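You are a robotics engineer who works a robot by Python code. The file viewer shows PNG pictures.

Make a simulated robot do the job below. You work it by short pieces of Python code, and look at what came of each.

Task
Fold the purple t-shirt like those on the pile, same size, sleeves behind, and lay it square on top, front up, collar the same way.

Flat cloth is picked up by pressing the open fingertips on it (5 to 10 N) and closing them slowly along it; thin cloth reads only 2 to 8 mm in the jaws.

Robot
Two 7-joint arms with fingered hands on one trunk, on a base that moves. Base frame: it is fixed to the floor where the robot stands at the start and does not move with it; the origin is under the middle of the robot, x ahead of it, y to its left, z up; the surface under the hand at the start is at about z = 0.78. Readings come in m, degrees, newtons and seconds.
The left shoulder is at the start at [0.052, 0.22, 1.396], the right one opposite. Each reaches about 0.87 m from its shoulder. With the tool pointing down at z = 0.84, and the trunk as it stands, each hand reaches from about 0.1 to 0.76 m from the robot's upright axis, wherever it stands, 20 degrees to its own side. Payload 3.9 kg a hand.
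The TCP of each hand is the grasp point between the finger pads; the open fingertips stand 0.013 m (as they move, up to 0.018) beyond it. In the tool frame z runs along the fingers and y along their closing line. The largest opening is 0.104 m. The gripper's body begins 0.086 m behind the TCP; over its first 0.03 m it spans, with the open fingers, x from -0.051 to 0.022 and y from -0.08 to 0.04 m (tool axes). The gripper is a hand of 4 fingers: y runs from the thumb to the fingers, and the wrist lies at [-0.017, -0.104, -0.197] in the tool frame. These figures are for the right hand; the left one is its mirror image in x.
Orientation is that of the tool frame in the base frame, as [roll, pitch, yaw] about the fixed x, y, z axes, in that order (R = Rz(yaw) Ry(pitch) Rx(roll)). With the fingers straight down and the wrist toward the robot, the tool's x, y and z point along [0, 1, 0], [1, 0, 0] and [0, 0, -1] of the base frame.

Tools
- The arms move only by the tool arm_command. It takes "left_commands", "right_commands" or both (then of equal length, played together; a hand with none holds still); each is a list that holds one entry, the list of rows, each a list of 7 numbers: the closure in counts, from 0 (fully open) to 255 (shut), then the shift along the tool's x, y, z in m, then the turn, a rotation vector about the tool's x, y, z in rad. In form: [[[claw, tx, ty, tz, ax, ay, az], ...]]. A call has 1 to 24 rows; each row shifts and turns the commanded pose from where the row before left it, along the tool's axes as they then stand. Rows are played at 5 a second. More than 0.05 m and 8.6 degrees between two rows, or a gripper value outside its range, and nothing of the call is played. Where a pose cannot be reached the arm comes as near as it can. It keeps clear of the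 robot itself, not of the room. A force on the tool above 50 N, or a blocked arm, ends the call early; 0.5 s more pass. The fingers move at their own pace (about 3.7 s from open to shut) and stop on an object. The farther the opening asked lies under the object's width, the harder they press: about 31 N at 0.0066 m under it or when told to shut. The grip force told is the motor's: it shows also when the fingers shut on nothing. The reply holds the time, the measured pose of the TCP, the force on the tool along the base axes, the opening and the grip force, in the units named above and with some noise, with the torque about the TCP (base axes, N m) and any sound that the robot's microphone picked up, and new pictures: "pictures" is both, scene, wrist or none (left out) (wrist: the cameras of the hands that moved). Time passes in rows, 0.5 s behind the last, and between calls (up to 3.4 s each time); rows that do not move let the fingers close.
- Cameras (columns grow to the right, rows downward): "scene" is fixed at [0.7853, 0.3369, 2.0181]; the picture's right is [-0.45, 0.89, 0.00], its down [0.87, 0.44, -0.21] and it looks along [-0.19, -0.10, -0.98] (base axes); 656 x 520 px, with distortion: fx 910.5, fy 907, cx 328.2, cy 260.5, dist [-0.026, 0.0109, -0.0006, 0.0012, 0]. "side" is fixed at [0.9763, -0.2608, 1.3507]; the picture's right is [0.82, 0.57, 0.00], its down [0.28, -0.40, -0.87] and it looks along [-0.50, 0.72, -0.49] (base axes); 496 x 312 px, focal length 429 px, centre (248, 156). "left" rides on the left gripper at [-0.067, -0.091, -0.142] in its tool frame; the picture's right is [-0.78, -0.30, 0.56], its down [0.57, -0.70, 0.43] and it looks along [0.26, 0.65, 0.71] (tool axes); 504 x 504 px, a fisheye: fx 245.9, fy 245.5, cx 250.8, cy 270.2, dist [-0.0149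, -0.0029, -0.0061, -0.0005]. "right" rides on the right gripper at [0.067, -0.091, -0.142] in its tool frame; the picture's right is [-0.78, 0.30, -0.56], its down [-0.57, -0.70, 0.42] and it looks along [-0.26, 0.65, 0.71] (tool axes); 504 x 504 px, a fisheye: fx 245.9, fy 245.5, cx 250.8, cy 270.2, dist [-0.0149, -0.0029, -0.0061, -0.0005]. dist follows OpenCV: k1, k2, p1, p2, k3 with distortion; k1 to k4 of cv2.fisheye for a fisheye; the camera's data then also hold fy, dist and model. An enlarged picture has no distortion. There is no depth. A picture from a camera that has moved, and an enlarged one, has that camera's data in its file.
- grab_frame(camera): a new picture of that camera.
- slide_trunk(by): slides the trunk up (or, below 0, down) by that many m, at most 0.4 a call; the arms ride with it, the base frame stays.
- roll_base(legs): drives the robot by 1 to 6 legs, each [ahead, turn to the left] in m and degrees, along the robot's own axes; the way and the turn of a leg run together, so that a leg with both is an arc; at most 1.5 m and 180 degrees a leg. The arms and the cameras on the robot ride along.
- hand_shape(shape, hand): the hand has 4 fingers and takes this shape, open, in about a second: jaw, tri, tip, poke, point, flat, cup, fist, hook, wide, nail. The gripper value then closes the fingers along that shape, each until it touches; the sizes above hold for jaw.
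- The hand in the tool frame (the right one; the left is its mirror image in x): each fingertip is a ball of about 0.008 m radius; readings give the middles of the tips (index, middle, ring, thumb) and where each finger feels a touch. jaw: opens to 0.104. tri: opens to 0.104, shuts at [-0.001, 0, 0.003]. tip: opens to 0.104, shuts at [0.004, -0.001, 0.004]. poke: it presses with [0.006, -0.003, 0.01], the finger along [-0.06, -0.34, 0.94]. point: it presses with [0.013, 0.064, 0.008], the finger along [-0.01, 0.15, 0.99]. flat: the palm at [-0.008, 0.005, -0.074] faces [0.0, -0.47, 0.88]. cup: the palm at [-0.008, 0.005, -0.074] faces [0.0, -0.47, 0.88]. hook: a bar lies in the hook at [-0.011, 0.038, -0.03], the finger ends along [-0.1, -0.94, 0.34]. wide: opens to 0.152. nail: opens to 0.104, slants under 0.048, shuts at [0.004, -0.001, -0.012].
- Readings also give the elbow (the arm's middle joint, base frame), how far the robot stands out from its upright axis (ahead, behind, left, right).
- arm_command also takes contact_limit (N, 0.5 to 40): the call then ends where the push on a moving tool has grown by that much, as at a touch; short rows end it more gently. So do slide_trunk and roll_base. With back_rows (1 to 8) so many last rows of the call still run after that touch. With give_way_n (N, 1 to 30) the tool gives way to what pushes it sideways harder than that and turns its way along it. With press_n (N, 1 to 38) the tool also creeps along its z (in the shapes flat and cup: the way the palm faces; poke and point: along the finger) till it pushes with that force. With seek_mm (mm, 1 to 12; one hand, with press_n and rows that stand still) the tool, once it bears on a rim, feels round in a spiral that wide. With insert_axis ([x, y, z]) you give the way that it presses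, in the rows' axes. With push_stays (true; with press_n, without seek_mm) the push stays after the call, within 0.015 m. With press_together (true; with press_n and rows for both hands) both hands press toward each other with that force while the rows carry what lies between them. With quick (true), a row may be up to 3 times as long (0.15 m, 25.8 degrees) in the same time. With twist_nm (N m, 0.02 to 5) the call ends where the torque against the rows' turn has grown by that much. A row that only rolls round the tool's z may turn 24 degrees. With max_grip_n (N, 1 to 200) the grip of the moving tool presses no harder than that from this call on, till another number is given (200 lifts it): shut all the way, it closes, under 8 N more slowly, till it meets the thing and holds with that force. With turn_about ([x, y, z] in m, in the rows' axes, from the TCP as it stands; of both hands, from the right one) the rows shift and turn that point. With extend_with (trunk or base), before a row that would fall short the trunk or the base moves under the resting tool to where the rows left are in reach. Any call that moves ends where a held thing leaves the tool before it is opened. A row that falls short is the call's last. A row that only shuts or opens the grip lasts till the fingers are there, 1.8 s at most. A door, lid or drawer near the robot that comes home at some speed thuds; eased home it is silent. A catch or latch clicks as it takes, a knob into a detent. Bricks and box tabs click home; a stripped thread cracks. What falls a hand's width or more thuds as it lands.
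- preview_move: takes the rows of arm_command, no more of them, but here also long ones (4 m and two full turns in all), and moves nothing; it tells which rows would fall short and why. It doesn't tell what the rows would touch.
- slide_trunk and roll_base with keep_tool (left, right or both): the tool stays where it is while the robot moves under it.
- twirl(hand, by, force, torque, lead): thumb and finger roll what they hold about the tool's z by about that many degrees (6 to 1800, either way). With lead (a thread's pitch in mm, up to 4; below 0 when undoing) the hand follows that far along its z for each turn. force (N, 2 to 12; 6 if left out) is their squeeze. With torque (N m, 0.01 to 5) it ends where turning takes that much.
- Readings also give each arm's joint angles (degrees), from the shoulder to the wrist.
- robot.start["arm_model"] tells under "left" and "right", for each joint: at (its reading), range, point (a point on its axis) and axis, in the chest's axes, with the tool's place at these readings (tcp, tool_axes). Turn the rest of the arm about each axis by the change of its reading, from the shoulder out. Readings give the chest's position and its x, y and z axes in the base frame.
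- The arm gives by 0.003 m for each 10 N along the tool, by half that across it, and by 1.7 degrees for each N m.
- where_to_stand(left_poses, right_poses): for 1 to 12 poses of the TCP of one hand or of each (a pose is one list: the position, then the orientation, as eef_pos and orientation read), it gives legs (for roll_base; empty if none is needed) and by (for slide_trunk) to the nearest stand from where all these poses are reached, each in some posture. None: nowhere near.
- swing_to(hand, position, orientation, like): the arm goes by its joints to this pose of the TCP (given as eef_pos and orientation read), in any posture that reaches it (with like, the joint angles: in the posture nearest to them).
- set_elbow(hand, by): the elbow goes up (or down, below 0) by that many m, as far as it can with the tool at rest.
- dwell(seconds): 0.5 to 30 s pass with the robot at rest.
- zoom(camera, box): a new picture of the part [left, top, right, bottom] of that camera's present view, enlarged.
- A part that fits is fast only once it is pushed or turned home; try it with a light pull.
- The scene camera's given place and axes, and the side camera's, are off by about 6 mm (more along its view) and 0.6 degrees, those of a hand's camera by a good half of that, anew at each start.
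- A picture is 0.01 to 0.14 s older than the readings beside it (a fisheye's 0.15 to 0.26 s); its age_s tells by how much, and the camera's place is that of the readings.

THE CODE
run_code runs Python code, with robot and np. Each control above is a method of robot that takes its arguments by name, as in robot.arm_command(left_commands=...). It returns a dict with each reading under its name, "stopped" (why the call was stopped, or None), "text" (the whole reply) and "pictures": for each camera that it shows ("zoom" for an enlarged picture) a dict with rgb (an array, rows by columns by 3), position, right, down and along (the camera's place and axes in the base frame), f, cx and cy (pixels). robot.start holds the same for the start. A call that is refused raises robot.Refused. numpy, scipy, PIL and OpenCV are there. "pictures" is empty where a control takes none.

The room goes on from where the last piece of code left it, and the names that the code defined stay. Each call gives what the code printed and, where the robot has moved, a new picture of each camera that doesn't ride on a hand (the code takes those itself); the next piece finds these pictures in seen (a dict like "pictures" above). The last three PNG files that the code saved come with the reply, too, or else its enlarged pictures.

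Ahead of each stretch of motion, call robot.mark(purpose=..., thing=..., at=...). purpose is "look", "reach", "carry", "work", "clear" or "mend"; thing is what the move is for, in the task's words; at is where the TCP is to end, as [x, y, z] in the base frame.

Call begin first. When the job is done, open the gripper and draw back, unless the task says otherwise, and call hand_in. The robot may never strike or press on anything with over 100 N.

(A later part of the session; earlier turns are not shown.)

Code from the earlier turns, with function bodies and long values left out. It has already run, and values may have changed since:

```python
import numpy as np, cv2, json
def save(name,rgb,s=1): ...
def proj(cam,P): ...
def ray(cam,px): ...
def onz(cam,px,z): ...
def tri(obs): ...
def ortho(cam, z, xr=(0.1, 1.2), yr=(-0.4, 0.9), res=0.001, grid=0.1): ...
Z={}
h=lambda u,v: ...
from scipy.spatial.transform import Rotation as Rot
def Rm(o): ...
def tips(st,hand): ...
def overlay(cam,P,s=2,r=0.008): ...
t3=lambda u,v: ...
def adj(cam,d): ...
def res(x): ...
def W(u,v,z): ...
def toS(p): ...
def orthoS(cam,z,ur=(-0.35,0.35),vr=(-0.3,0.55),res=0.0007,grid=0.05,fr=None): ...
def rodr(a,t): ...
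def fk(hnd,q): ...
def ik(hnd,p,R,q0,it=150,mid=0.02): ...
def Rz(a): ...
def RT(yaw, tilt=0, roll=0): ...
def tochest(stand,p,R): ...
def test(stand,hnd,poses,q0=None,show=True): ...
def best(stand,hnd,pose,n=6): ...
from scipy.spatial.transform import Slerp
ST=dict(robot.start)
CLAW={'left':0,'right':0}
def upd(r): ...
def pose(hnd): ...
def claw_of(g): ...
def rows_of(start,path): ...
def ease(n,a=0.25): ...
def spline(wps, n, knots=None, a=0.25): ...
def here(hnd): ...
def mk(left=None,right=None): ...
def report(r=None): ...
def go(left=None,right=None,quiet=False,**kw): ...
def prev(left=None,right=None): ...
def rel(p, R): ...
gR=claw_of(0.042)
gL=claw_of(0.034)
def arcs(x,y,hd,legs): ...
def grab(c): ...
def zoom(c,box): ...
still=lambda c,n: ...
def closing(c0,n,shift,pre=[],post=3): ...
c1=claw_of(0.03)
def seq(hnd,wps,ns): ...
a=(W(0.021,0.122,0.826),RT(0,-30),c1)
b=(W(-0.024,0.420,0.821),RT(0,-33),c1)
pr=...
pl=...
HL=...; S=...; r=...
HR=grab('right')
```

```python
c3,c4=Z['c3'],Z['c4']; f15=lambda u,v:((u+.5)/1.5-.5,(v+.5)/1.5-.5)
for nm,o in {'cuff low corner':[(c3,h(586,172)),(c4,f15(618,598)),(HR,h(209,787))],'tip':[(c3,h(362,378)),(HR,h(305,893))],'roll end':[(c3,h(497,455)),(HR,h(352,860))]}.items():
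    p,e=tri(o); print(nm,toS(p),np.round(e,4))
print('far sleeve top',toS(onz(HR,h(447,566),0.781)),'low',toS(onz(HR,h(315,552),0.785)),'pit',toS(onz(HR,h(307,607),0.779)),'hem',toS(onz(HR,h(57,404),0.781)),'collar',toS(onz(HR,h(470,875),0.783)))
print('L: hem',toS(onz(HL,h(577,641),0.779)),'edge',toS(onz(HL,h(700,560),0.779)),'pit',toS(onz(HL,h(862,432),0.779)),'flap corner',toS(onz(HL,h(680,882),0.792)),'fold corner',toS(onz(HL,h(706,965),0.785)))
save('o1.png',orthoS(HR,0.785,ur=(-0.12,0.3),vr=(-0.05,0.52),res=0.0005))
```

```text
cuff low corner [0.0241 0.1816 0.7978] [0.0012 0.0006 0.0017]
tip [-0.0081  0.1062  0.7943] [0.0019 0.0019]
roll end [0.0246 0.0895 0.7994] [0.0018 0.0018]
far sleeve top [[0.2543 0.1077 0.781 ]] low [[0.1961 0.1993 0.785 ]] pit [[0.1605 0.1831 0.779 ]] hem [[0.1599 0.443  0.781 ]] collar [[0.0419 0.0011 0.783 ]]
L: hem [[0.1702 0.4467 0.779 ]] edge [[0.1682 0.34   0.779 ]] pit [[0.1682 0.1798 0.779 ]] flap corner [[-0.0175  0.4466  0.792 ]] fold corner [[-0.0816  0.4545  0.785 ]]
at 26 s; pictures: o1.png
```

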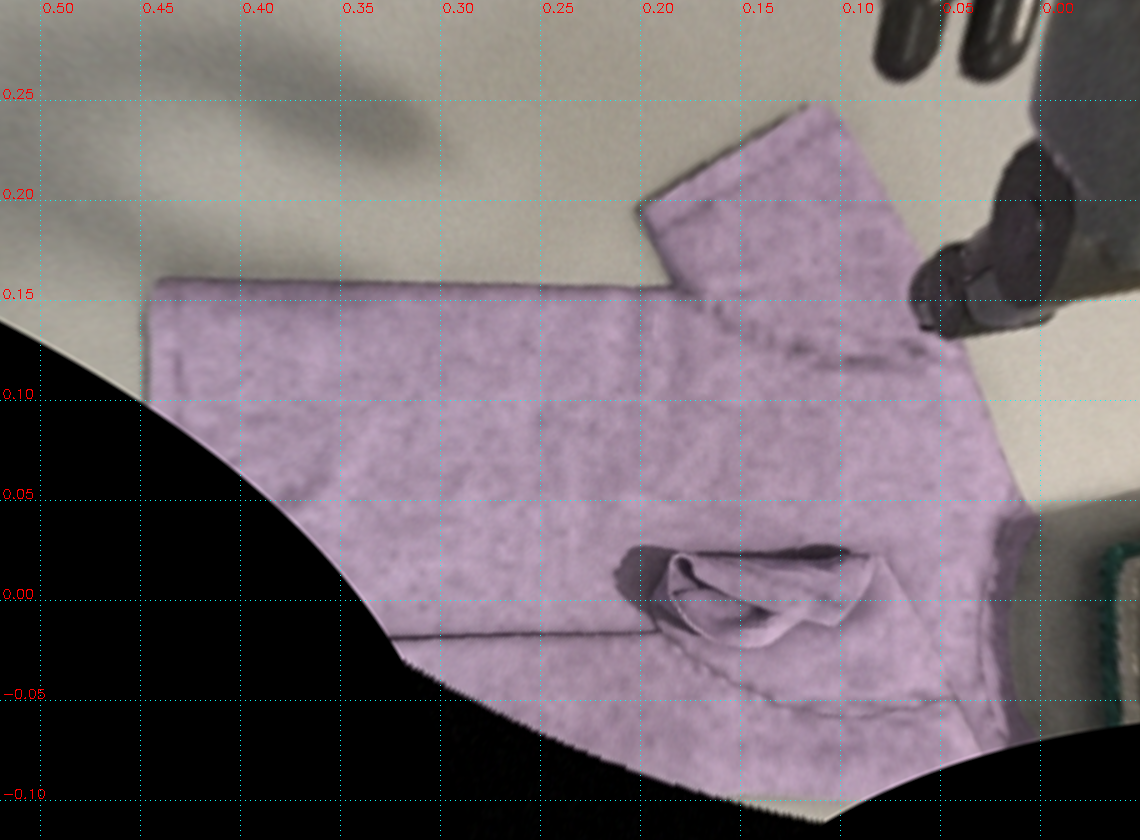

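```python
robot.mark(purpose='mend',thing='purple t-shirt, curled cuff of the near sleeve',at=[float(x) for x in W(0.06,0.135,0.812)])
pr=spline([here('right'),(W(-0.068,0.138,0.945),RT(0,-15),gR)],9); pl=spline([here('left'),(W(0.142,0.418,0.945),RT(0,-4),gL)],9)
r=go(pl,pr,quiet=True)
r=upd(robot.slide_trunk(by=-0.12)); report(); print(ST['chest position'],ST['right_elbow'],ST['left_elbow'])
Z['c3']=zoom('side',[240,210,360,302]); save('z3.png',Z['c3']['rgb'],2)
HR=grab('right');save('z0.png',HR['rgb'],2)
```

```text
left uvz [0.1417 0.4176 0.8259] ori [-176.3, 0.0, 104.8] F [-0.2, 0.2, -0.3] gap 0.0353 grip 0.0 q [25.7, 38.1, -35.6, 81.9, 28.5, -55.1, 33.1]
right uvz [-0.0684  0.138   0.8247] ori [-165.4, 0.1, 104.9] F [0.1, 0.2, 0.1] gap 0.0405 grip 0.1 q [68.5, 40.4, -106.0, 115.6, 34.2, -67.5, 112.0]
stopped None t 30.8
[0.2403, 0.1451, 1.2654] [0.667, -0.076, 1.1989] [0.343, 0.5691, 1.0648]
at 31 s; pictures: scene, side, z3.png, z0.png
```

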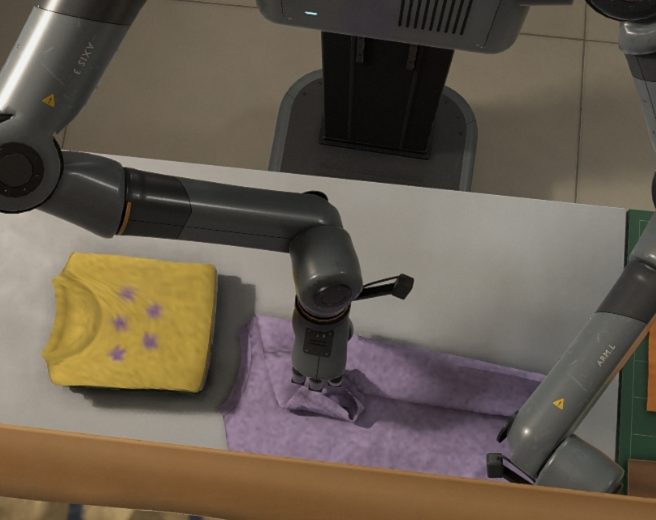

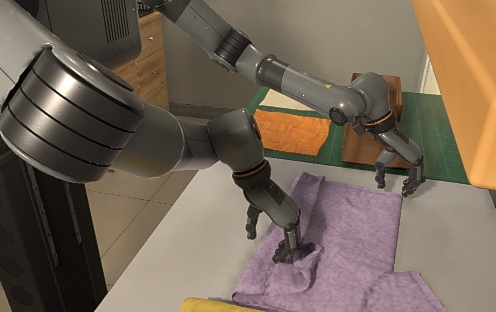

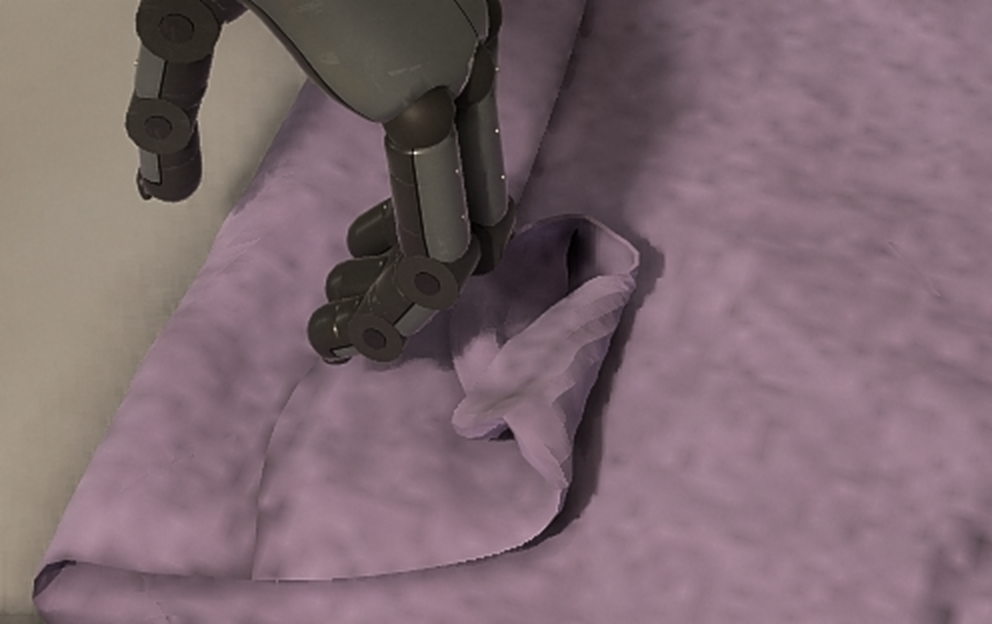

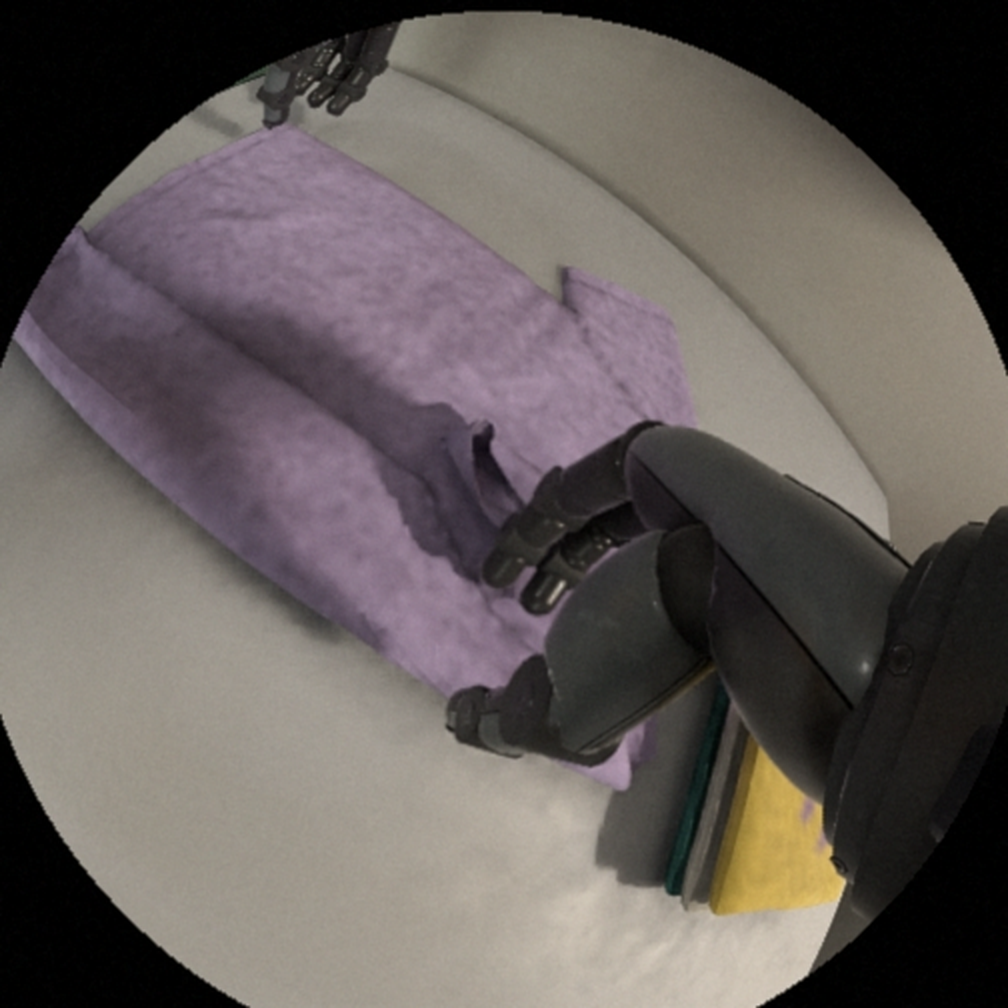

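```python
pr=spline([here('right'),(W(-0.056,0.134,0.8115),RT(0,-10),gR),(W(-0.02,0.134,0.8105),RT(0,-10),gR),(W(0.005,0.134,0.8095),RT(0,-10),gR)],9,a=0.15)
r=go(None,pr)
Z['c3']=zoom('side',[260,210,380,302]); save('z3.png',Z['c3']['rgb'],2)
HR=grab('right');save('z0.png',HR['rgb'],2)
```

```text
left uvz [0.1422 0.4178 0.8247] ori [-176.2, 0.0, 104.8] F [0.0, 0.0, 0.0] gap 0.0353 grip 0.0 q [25.7, 38.0, -35.7, 81.7, 28.5, -55.0, 33.0]
right uvz [0.0054 0.1341 0.808 ] ori [-169.9, 0.0, 104.9] F [-0.2, 0.2, 0.2] gap 0.0405 grip 0.1 q [68.3, 37.7, -105.5, 103.0, 32.9, -60.7, 107.8]
stopped None t 33.0
at 33 s; pictures: scene, side, z3.png, z0.png
```

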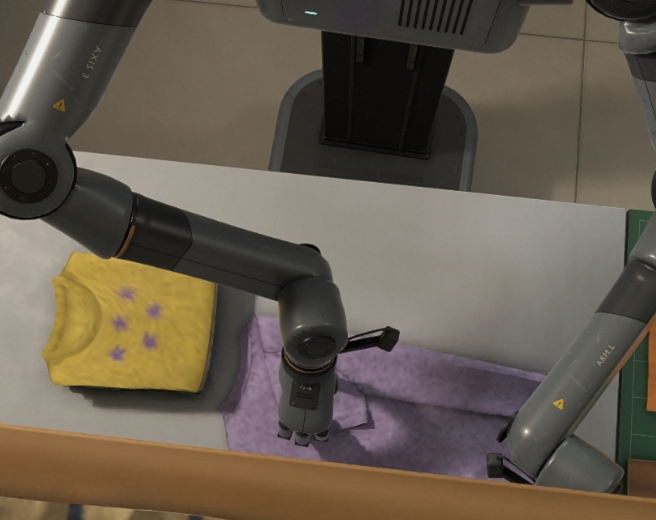

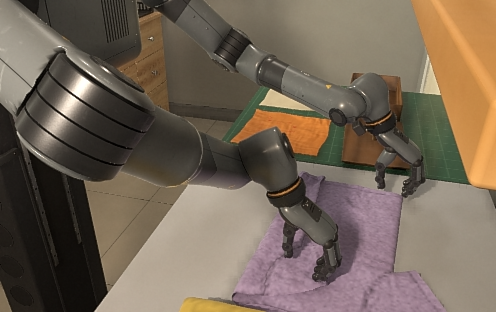

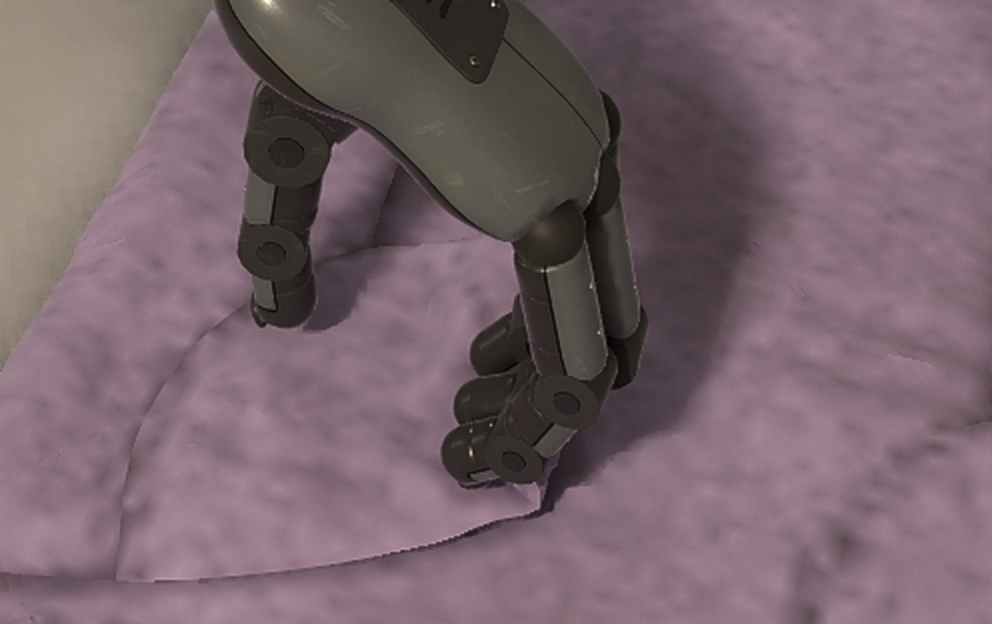

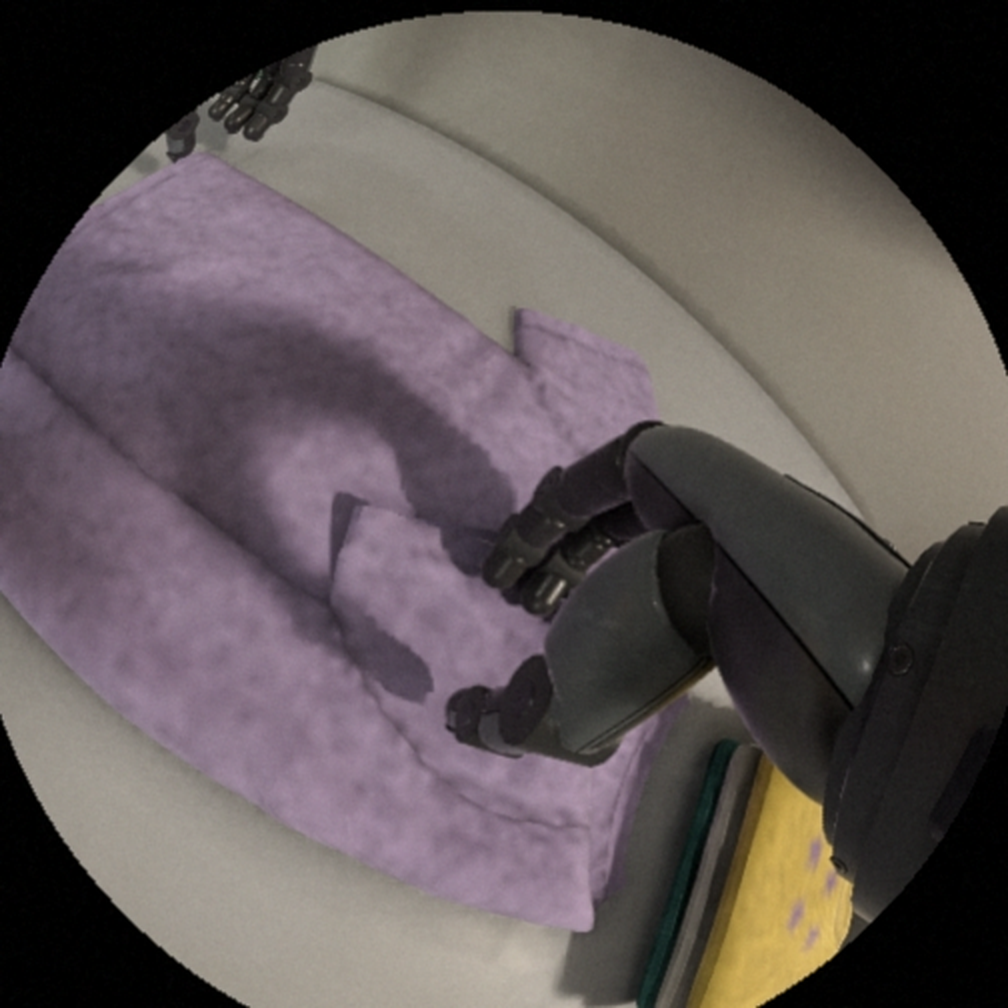

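```python
pr=spline([here('right'),(W(0.042,0.132,0.809),RT(0,-10),gR),(W(0.075,0.13,0.826),RT(0,-8),gR)],6,a=0.15)
r=go(None,pr,quiet=True)
robot.mark(purpose='reach',thing='purple t-shirt, far sleeve and hem corner',at=[float(x) for x in W(0.214,0.124,0.792)])
pr=spline([here('right'),(W(0.15,0.126,0.835),RT(0,-4),gL),(W(0.205,0.124,0.818),RT(0,0),gL),(W(0.214,0.124,0.803),RT(0,0),gL)],9,a=0.2)
pl=spline([here('left'),(W(0.143,0.416,0.805),RT(0,-4),gL)],9)
r=prev(pl,pr)
if 'every row is in reach' in r['text']:
    r=go(pl,pr); print(ST['right_elbow'])
    Z['c1']=zoom('left',[200,230,360,390]); save('z1.png',Z['c1']['rgb'],1.5)
    Z['c2']=zoom('right',[150,240,310,400]); save('z2.png',Z['c2']['rgb'],1.5)
    Z['c3']=zoom('side',[220,150,480,312]); save('z3.png',Z['c3']['rgb'],2)
```

```text
every row is in reach
left fingertips at the last pose, as now bent (base frame): [[0.811, 0.58, 0.799], [0.806, 0.599, 0.799], [0.8, 0.619, 0.803], [0.759, 0.575, 0.804]]
right fingertips at the last pose, as now bent (base frame): [[0.954, 0.334, 0.8], [0.959, 0.315, 0.8], [0.965, 0.295, 0.803], [0.9, 0.311, 0.801]]
left uvz [0.1426 0.4151 0.8051] ori [-175.7, 0.2, 104.7] F [0.0, 0.0, -0.1] gap 0.0353 grip 0.1 q [26.1, 36.4, -36.6, 78.3, 28.1, -52.9, 32.7]
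right uvz [0.2144 0.1233 0.8039] ori [-179.9, -0.2, 104.8] F [-0.1, 0.2, 0.0] gap 0.0342 grip 0.0 q [69.6, 19.4, -104.1, 54.3, 43.8, -38.9, 88.1]
stopped None t 36.9
[0.652, 0.0249, 1.1701]
at 37 s; pictures: scene, side, z1.png, z2.png, z3.png
```

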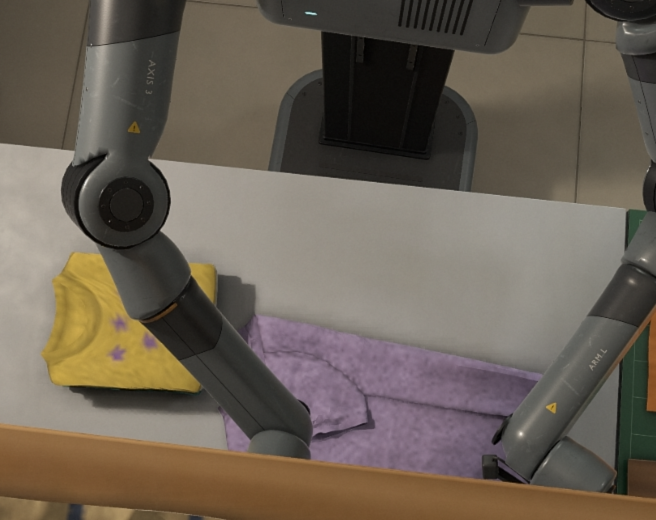

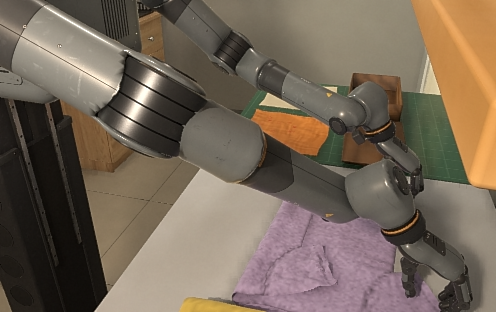

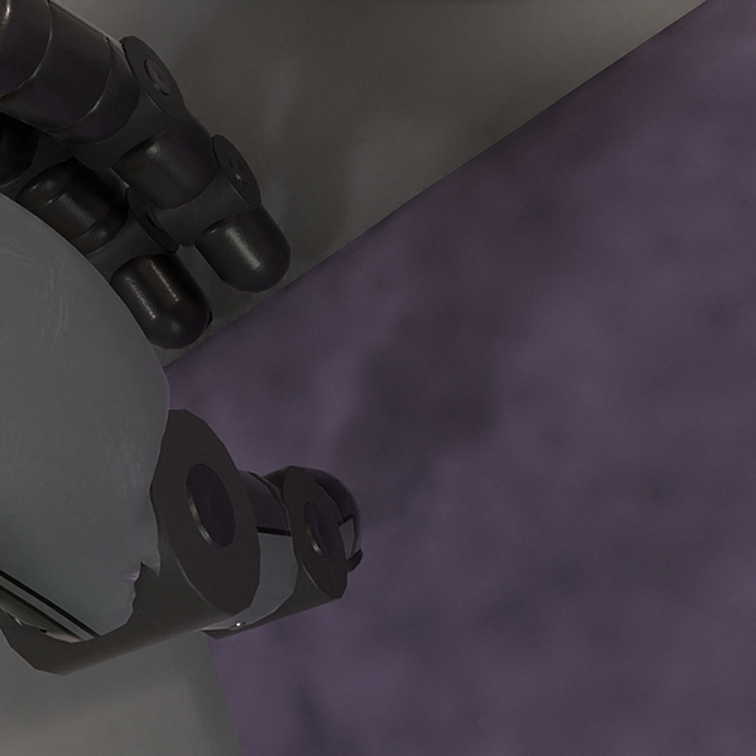

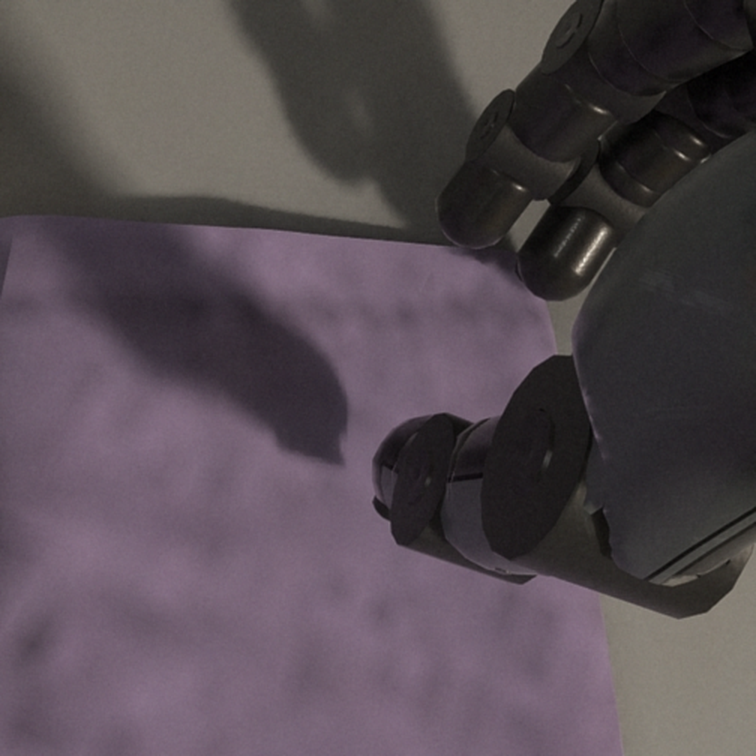

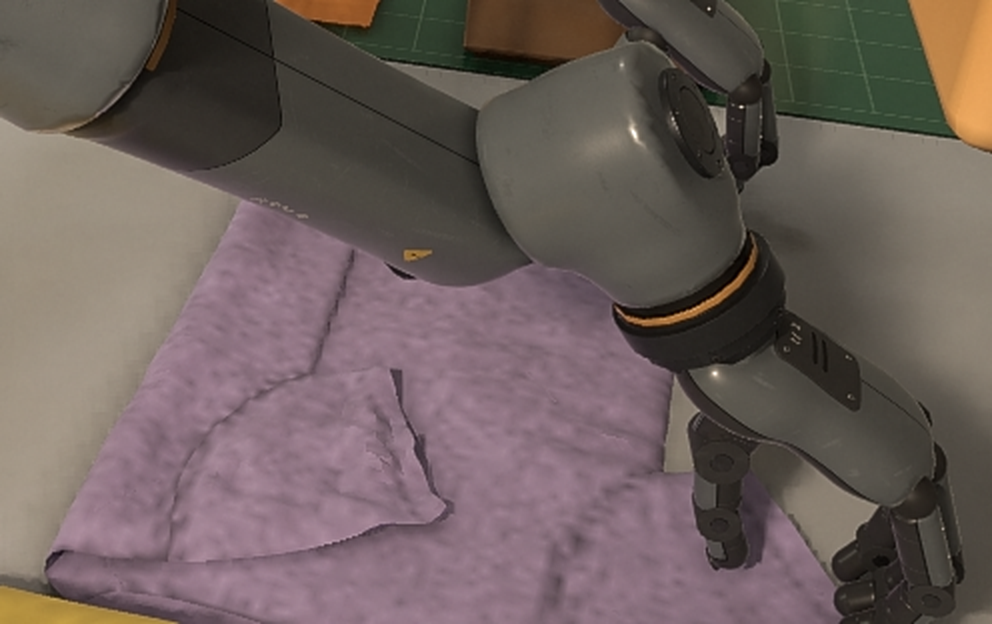

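```python
c1,c2=Z['c1'],Z['c2']
print('L edge',toS(onz(c1,[f15(168,366),f15(400,207),f15(700,3)],0.782)),'hem',toS(onz(c1,[f15(213,645),f15(243,750)],0.785)))
print('L tips',toS(tips(ST,'left')))
print('R cuff',toS(onz(c2,[f15(10,216),f15(250,228),f15(440,245),f15(510,252)],0.782)),'top edge',toS(onz(c2,[f15(548,305),f15(602,600)],0.781)))
print('R tips',toS(tips(ST,'right')))
save('z1.png',overlay(c1,tips(ST,'left'),1.5)); save('z2.png',overlay(c2,tips(ST,'right'),1.5))
```

```text
L edge [[0.1655 0.4388 0.782 ]
 [0.1654 0.378  0.782 ]
 [0.1649 0.3117 0.782 ]] hem [[0.1098 0.4478 0.785 ]
 [0.0922 0.4486 0.785 ]]
L tips [[0.1676 0.4056 0.8002]
 [0.1665 0.426  0.7992]
 [0.1666 0.447  0.8036]
 [0.1165 0.4156 0.8041]]
R cuff [[0.1963 0.2001 0.782 ]
 [0.2184 0.1654 0.782 ]
 [0.2395 0.1292 0.782 ]
 [0.2485 0.1134 0.782 ]] top edge [[0.2432 0.0999 0.781 ]
 [0.1923 0.0689 0.781 ]]
R tips [[0.2377 0.1311 0.7999]
 [0.2394 0.1128 0.7994]
 [0.2392 0.0912 0.8025]
 [0.1885 0.1229 0.8009]]
at 37 s; pictures: z1.png, z2.png
```

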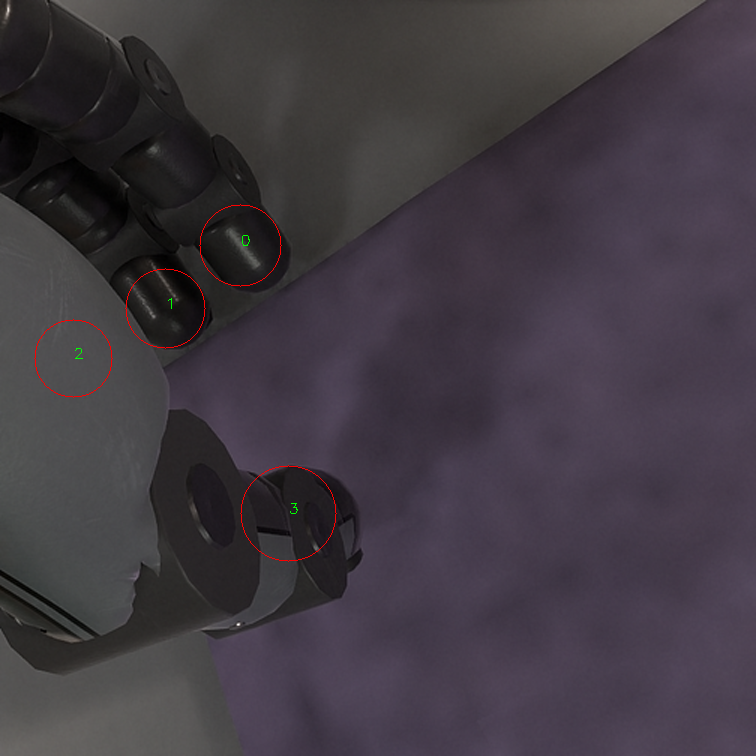

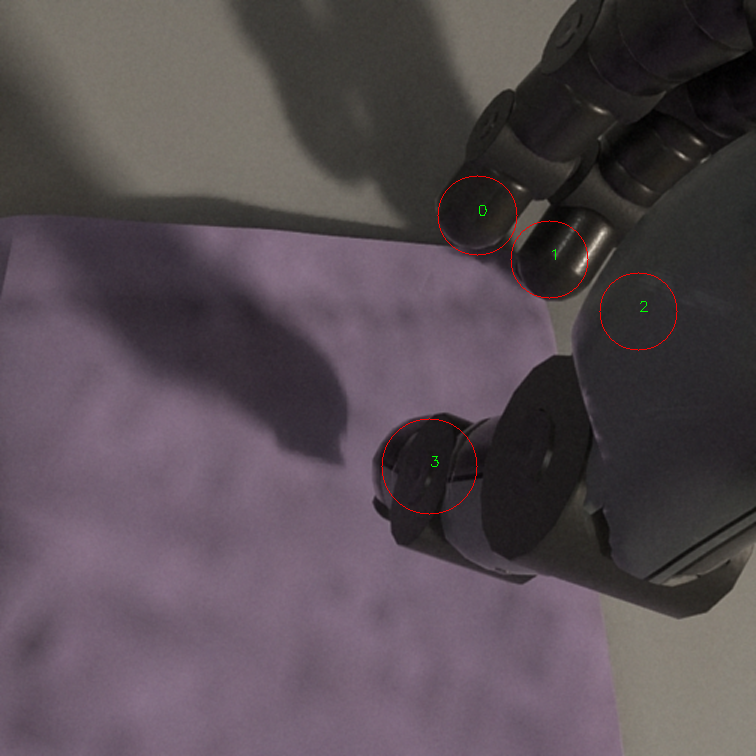

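```python
r=upd(robot.arm_command(left_commands=[[[gL,0,-0.001,0,0,0,0]]*3+[[gL,0,0,0,0,0,0]]*4],right_commands=still(gL,7),press_n=7)); report(); print(ST['left_moment'],ST['right_moment'])
def closing2(c0,n,shift,post=3):
    cs=list(np.round(np.linspace(c0,255,n+1)))
    return [[float(c),0,(shift/n if i<n else 0),0,0,0,0] for i,c in enumerate(cs)]+[[255,0,0,0,0,0,0]]*post
if ST['left_wrist_force'][2]>4 and ST['right_wrist_force'][2]>4:
    r=upd(robot.arm_command(left_commands=[closing2(gL,9,-0.019)],right_commands=[closing2(gL,9,-0.021)],press_n=7)); CLAW.update(left=255,right=255); report(); print(ST['left_fingertips'],ST['right_fingertips'])
Z['c1']=zoom('left',[200,230,360,390]); save('z1.png',Z['c1']['rgb'],1.5)
Z['c2']=zoom('right',[150,240,310,400]); save('z2.png',Z['c2']['rgb'],1.5)
S=zoom('scene',[200,190,620,500]); save('o1.png',orthoS(S,0.785,ur=(-0.15,0.12),vr=(-0.05,0.52),res=0.0005))
```

```text
left uvz [0.14   0.4146 0.7983] ori [-176.4, 0.2, 104.7] F [0.4, 1.6, 6.3] gap 0.0351 grip 0.0 q [25.4, 35.8, -36.8, 77.5, 27.0, -51.3, 32.9]
right uvz [0.2138 0.1242 0.7922] ori [179.9, -0.2, 104.8] F [0.1, -0.6, 7.0] gap 0.0347 grip 0.2 q [68.1, 17.0, -104.2, 50.2, 43.7, -37.4, 87.4]
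stopped None t 38.5
[-0.02, -0.19, 0.02] [-0.05, 0.06, -0.01]
left uvz [0.1214 0.4142 0.7966] ori [-176.3, 0.3, 104.7] F [1.8, 0.8, 6.8] gap 0.0053 grip 31.1 q [22.0, 37.3, -36.1, 82.2, 25.7, -52.2, 34.2]
right uvz [0.1945 0.1238 0.7913] ori [179.6, -0.3, 104.8] F [1.4, 0.5, 6.6] gap 0.005 grip 30.6 q [67.4, 21.3, -103.5, 58.6, 37.4, -40.5, 93.0]
stopped None t 41.5
[[-0.0077, 0.0094, 0.0035], [0.0108, 0.0094, 0.0031], [0.0296, 0.006, -0.0004], [0.0004, -0.0014, -0.001]] [[0.0083, 0.0121, 0.0034], [-0.0103, 0.0094, 0.0027], [-0.0297, 0.0051, 0.0014], [0.0009, 0.0007, -0.0027]]
at 42 s; pictures: scene, side, z1.png, z2.png, o1.png
```

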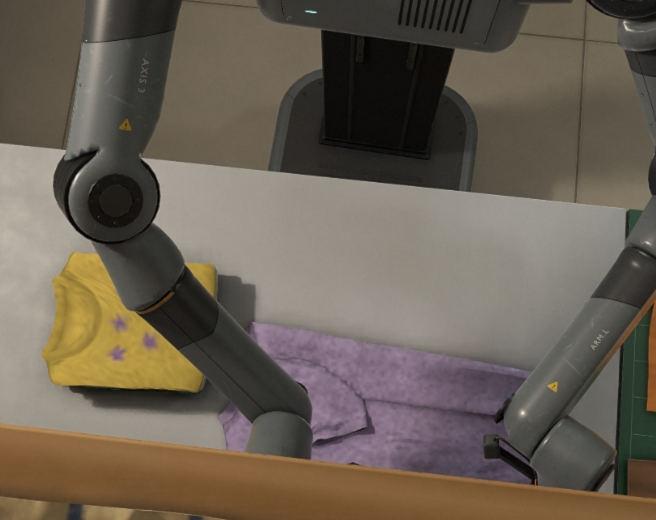

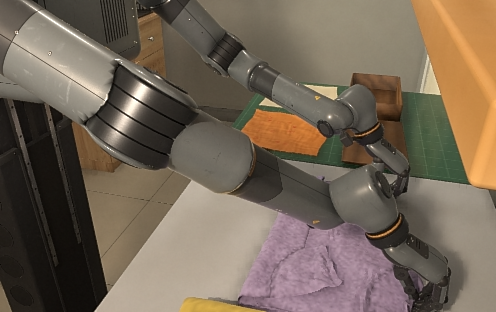

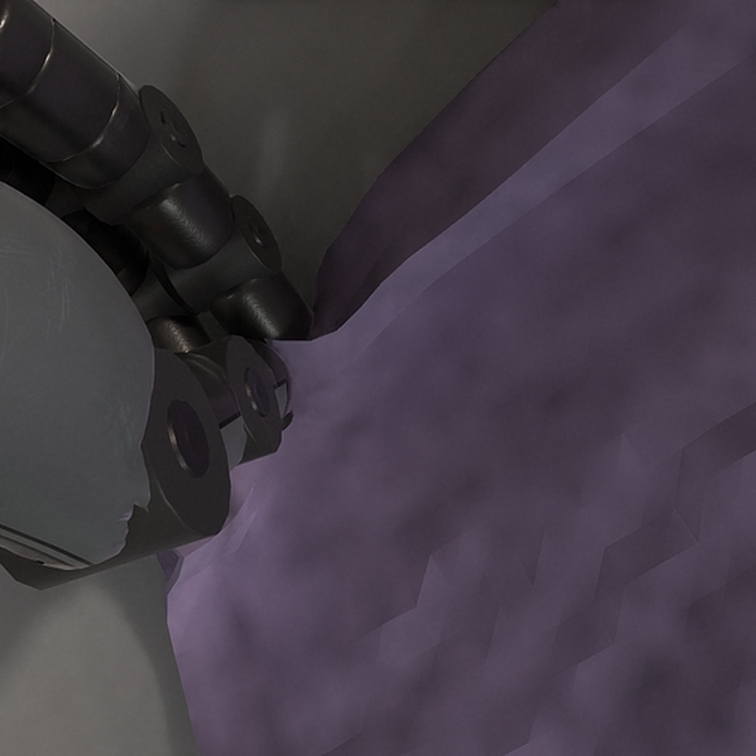

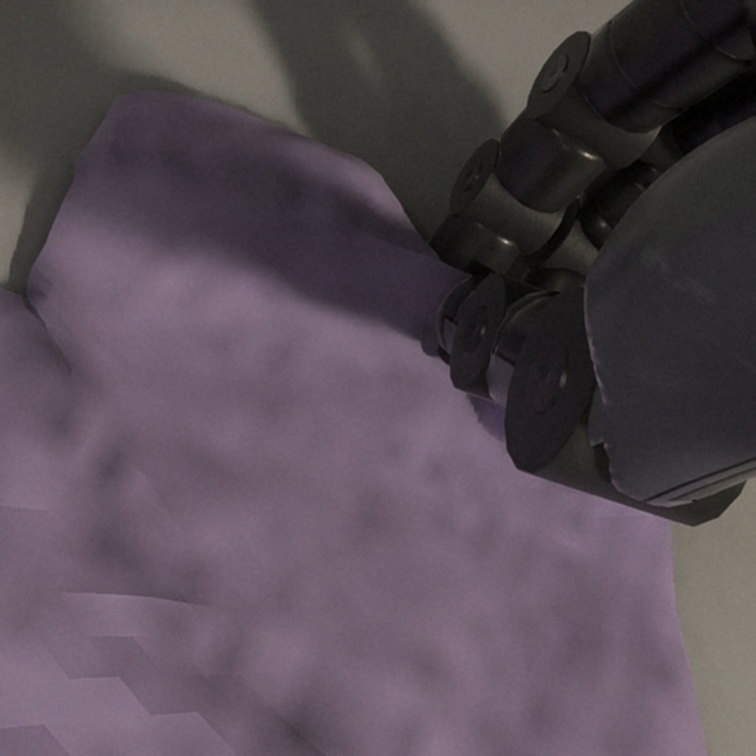

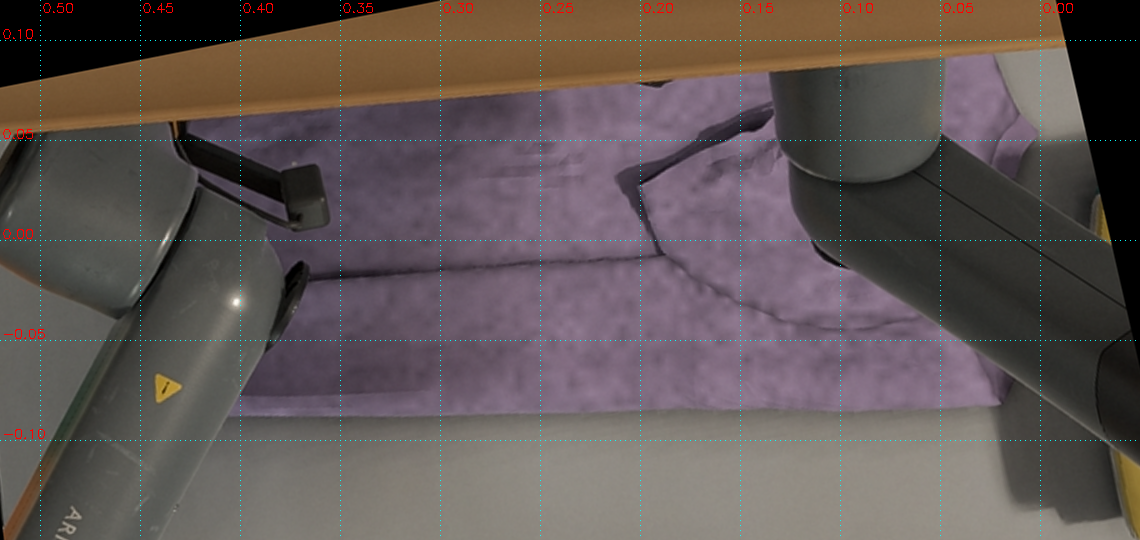

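```python
robot.mark(purpose='work',thing='purple t-shirt, fold the far side over',at=[float(x) for x in W(-0.012,0.124,0.825)])
pr=spline([here('right'),(W(0.185,0.124,0.83),RT(0,2),255),(W(0.155,0.124,0.865),RT(0,7),255)],6); pl=spline([here('left'),(W(0.119,0.415,0.82),RT(0,0),255),(W(0.108,0.415,0.834),RT(0,6),255)],6)
r=go(pl,pr)
HL=grab('left');HR=grab('right'); save('z1.png',HL['rgb'],1.5); save('z2.png',HR['rgb'],1.5)
```

```text
left uvz [0.1073 0.4164 0.8298] ori [174.5, -0.1, 105.1] F [0.0, -0.1, -0.4] gap 0.0029 grip 30.8 q [12.9, 40.1, -32.2, 94.3, 14.7, -48.6, 40.3]
right uvz [0.1548 0.1248 0.8612] ori [173.0, 0.2, 104.8] F [-0.3, 0.3, -0.5] gap 0.0023 grip 31.2 q [70.6, 35.2, -101.7, 86.0, 23.5, -54.5, 105.0]
stopped None t 43.8
at 44 s; pictures: scene, side, z1.png, z2.png
```

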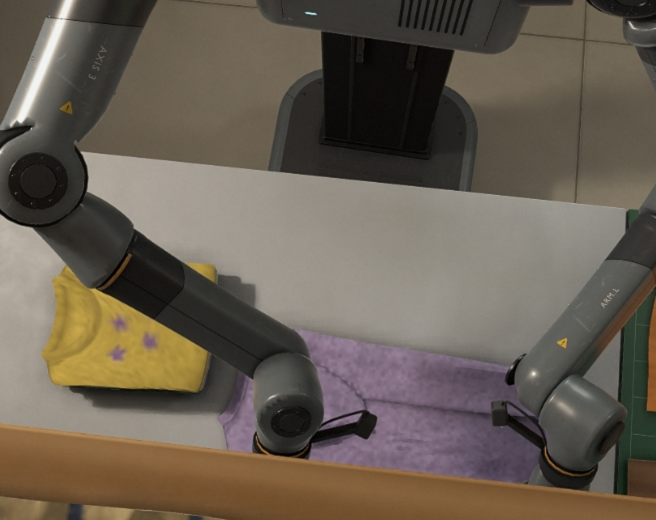

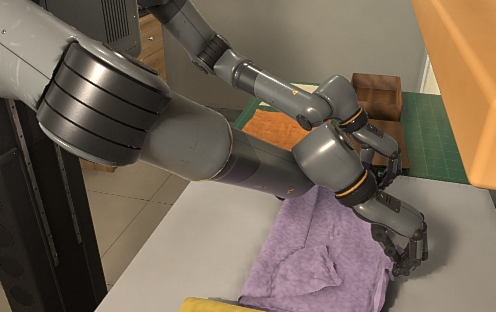

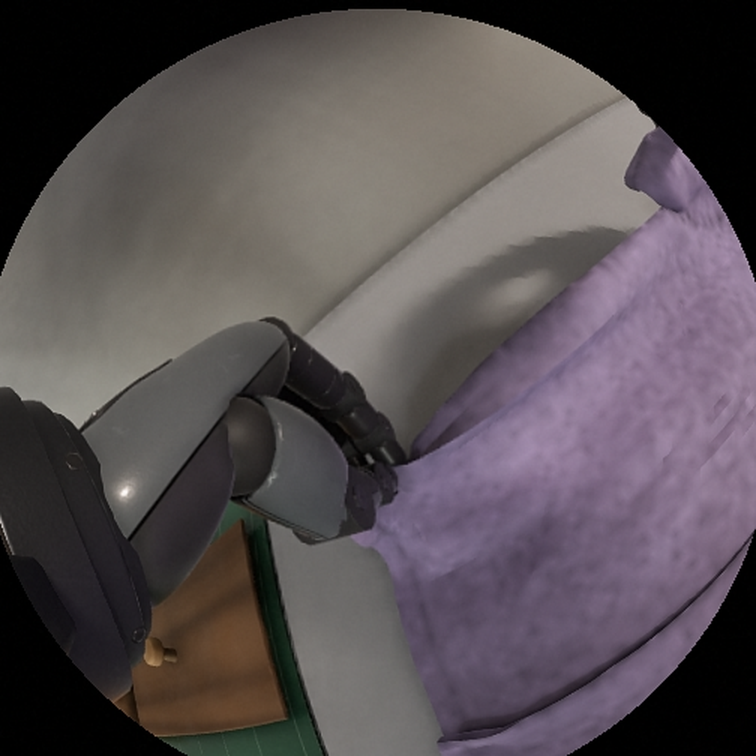

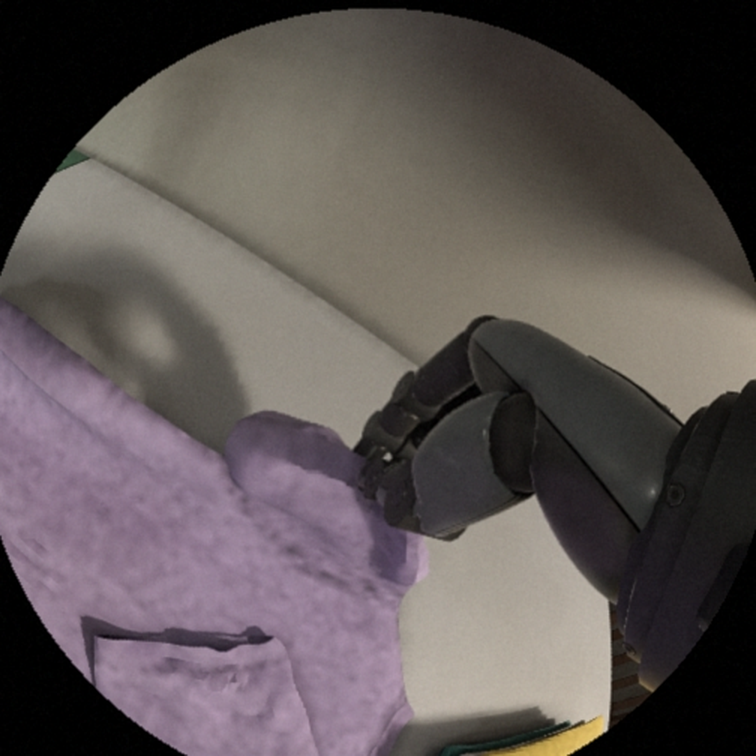

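```python
pr=spline([here('right'),(W(0.095,0.124,0.884),RT(0,15),255),(W(0.035,0.124,0.868),RT(0,24),255),(W(0.002,0.124,0.835),RT(0,30),255)],12,knots=[0,1.2,2.3,3.2])
pl=spline([here('left'),(W(0.088,0.416,0.840),RT(0,15),255),(W(0.063,0.416,0.834),RT(0,25),255),(W(0.045,0.416,0.822),RT(0,32),255)],12,knots=[0,1.2,2.3,3.2])
r=prev(pl,pr)
if 'every row is in reach' in r['text']:
    r=go(pl,pr); print(ST['right_elbow'])
    S=zoom('scene',[200,190,620,500]); save('o1.png',orthoS(S,0.787,ur=(-0.15,0.12),vr=(-0.05,0.52),res=0.0005))
    HL=grab('left');HR=grab('right')
    save('o2.png',np.r_[orthoS(HL,0.787,ur=(-0.12,0.15),vr=(-0.05,0.52),res=0.0005),orthoS(HR,0.787,ur=(-0.12,0.15),vr=(-0.05,0.52),res=0.0005)])
    Z['c3']=zoom('side',[200,150,460,312]); save('z3.png',Z['c3']['rgb'],2)
```

```text
every row is in reach
left fingertips at the last pose, as now bent (base frame): [[0.701, 0.553, 0.823], [0.695, 0.57, 0.823], [0.684, 0.587, 0.823], [0.688, 0.557, 0.821]]
right fingertips at the last pose, as now bent (base frame): [[0.732, 0.275, 0.837], [0.733, 0.256, 0.836], [0.733, 0.236, 0.836], [0.722, 0.265, 0.836]]
left uvz [0.0444 0.4155 0.821 ] ori [148.3, 0.1, 104.6] F [-0.1, 0.0, -0.8] gap 0.0006 grip 30.6 q [-14.8, 19.1, -14.9, 96.2, -30.8, -12.6, 48.8]
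right uvz [0.0017 0.1245 0.835 ] ori [150.4, 0.0, 104.6] F [-0.7, 0.7, -0.7] gap 0.0021 grip 31.4 q [57.2, 35.0, -113.6, 103.1, -17.9, -86.2, 130.0]
stopped None t 47.3
[0.642, -0.0761, 1.1371]
at 47 s; pictures: scene, side, o1.png, o2.png, z3.png
```

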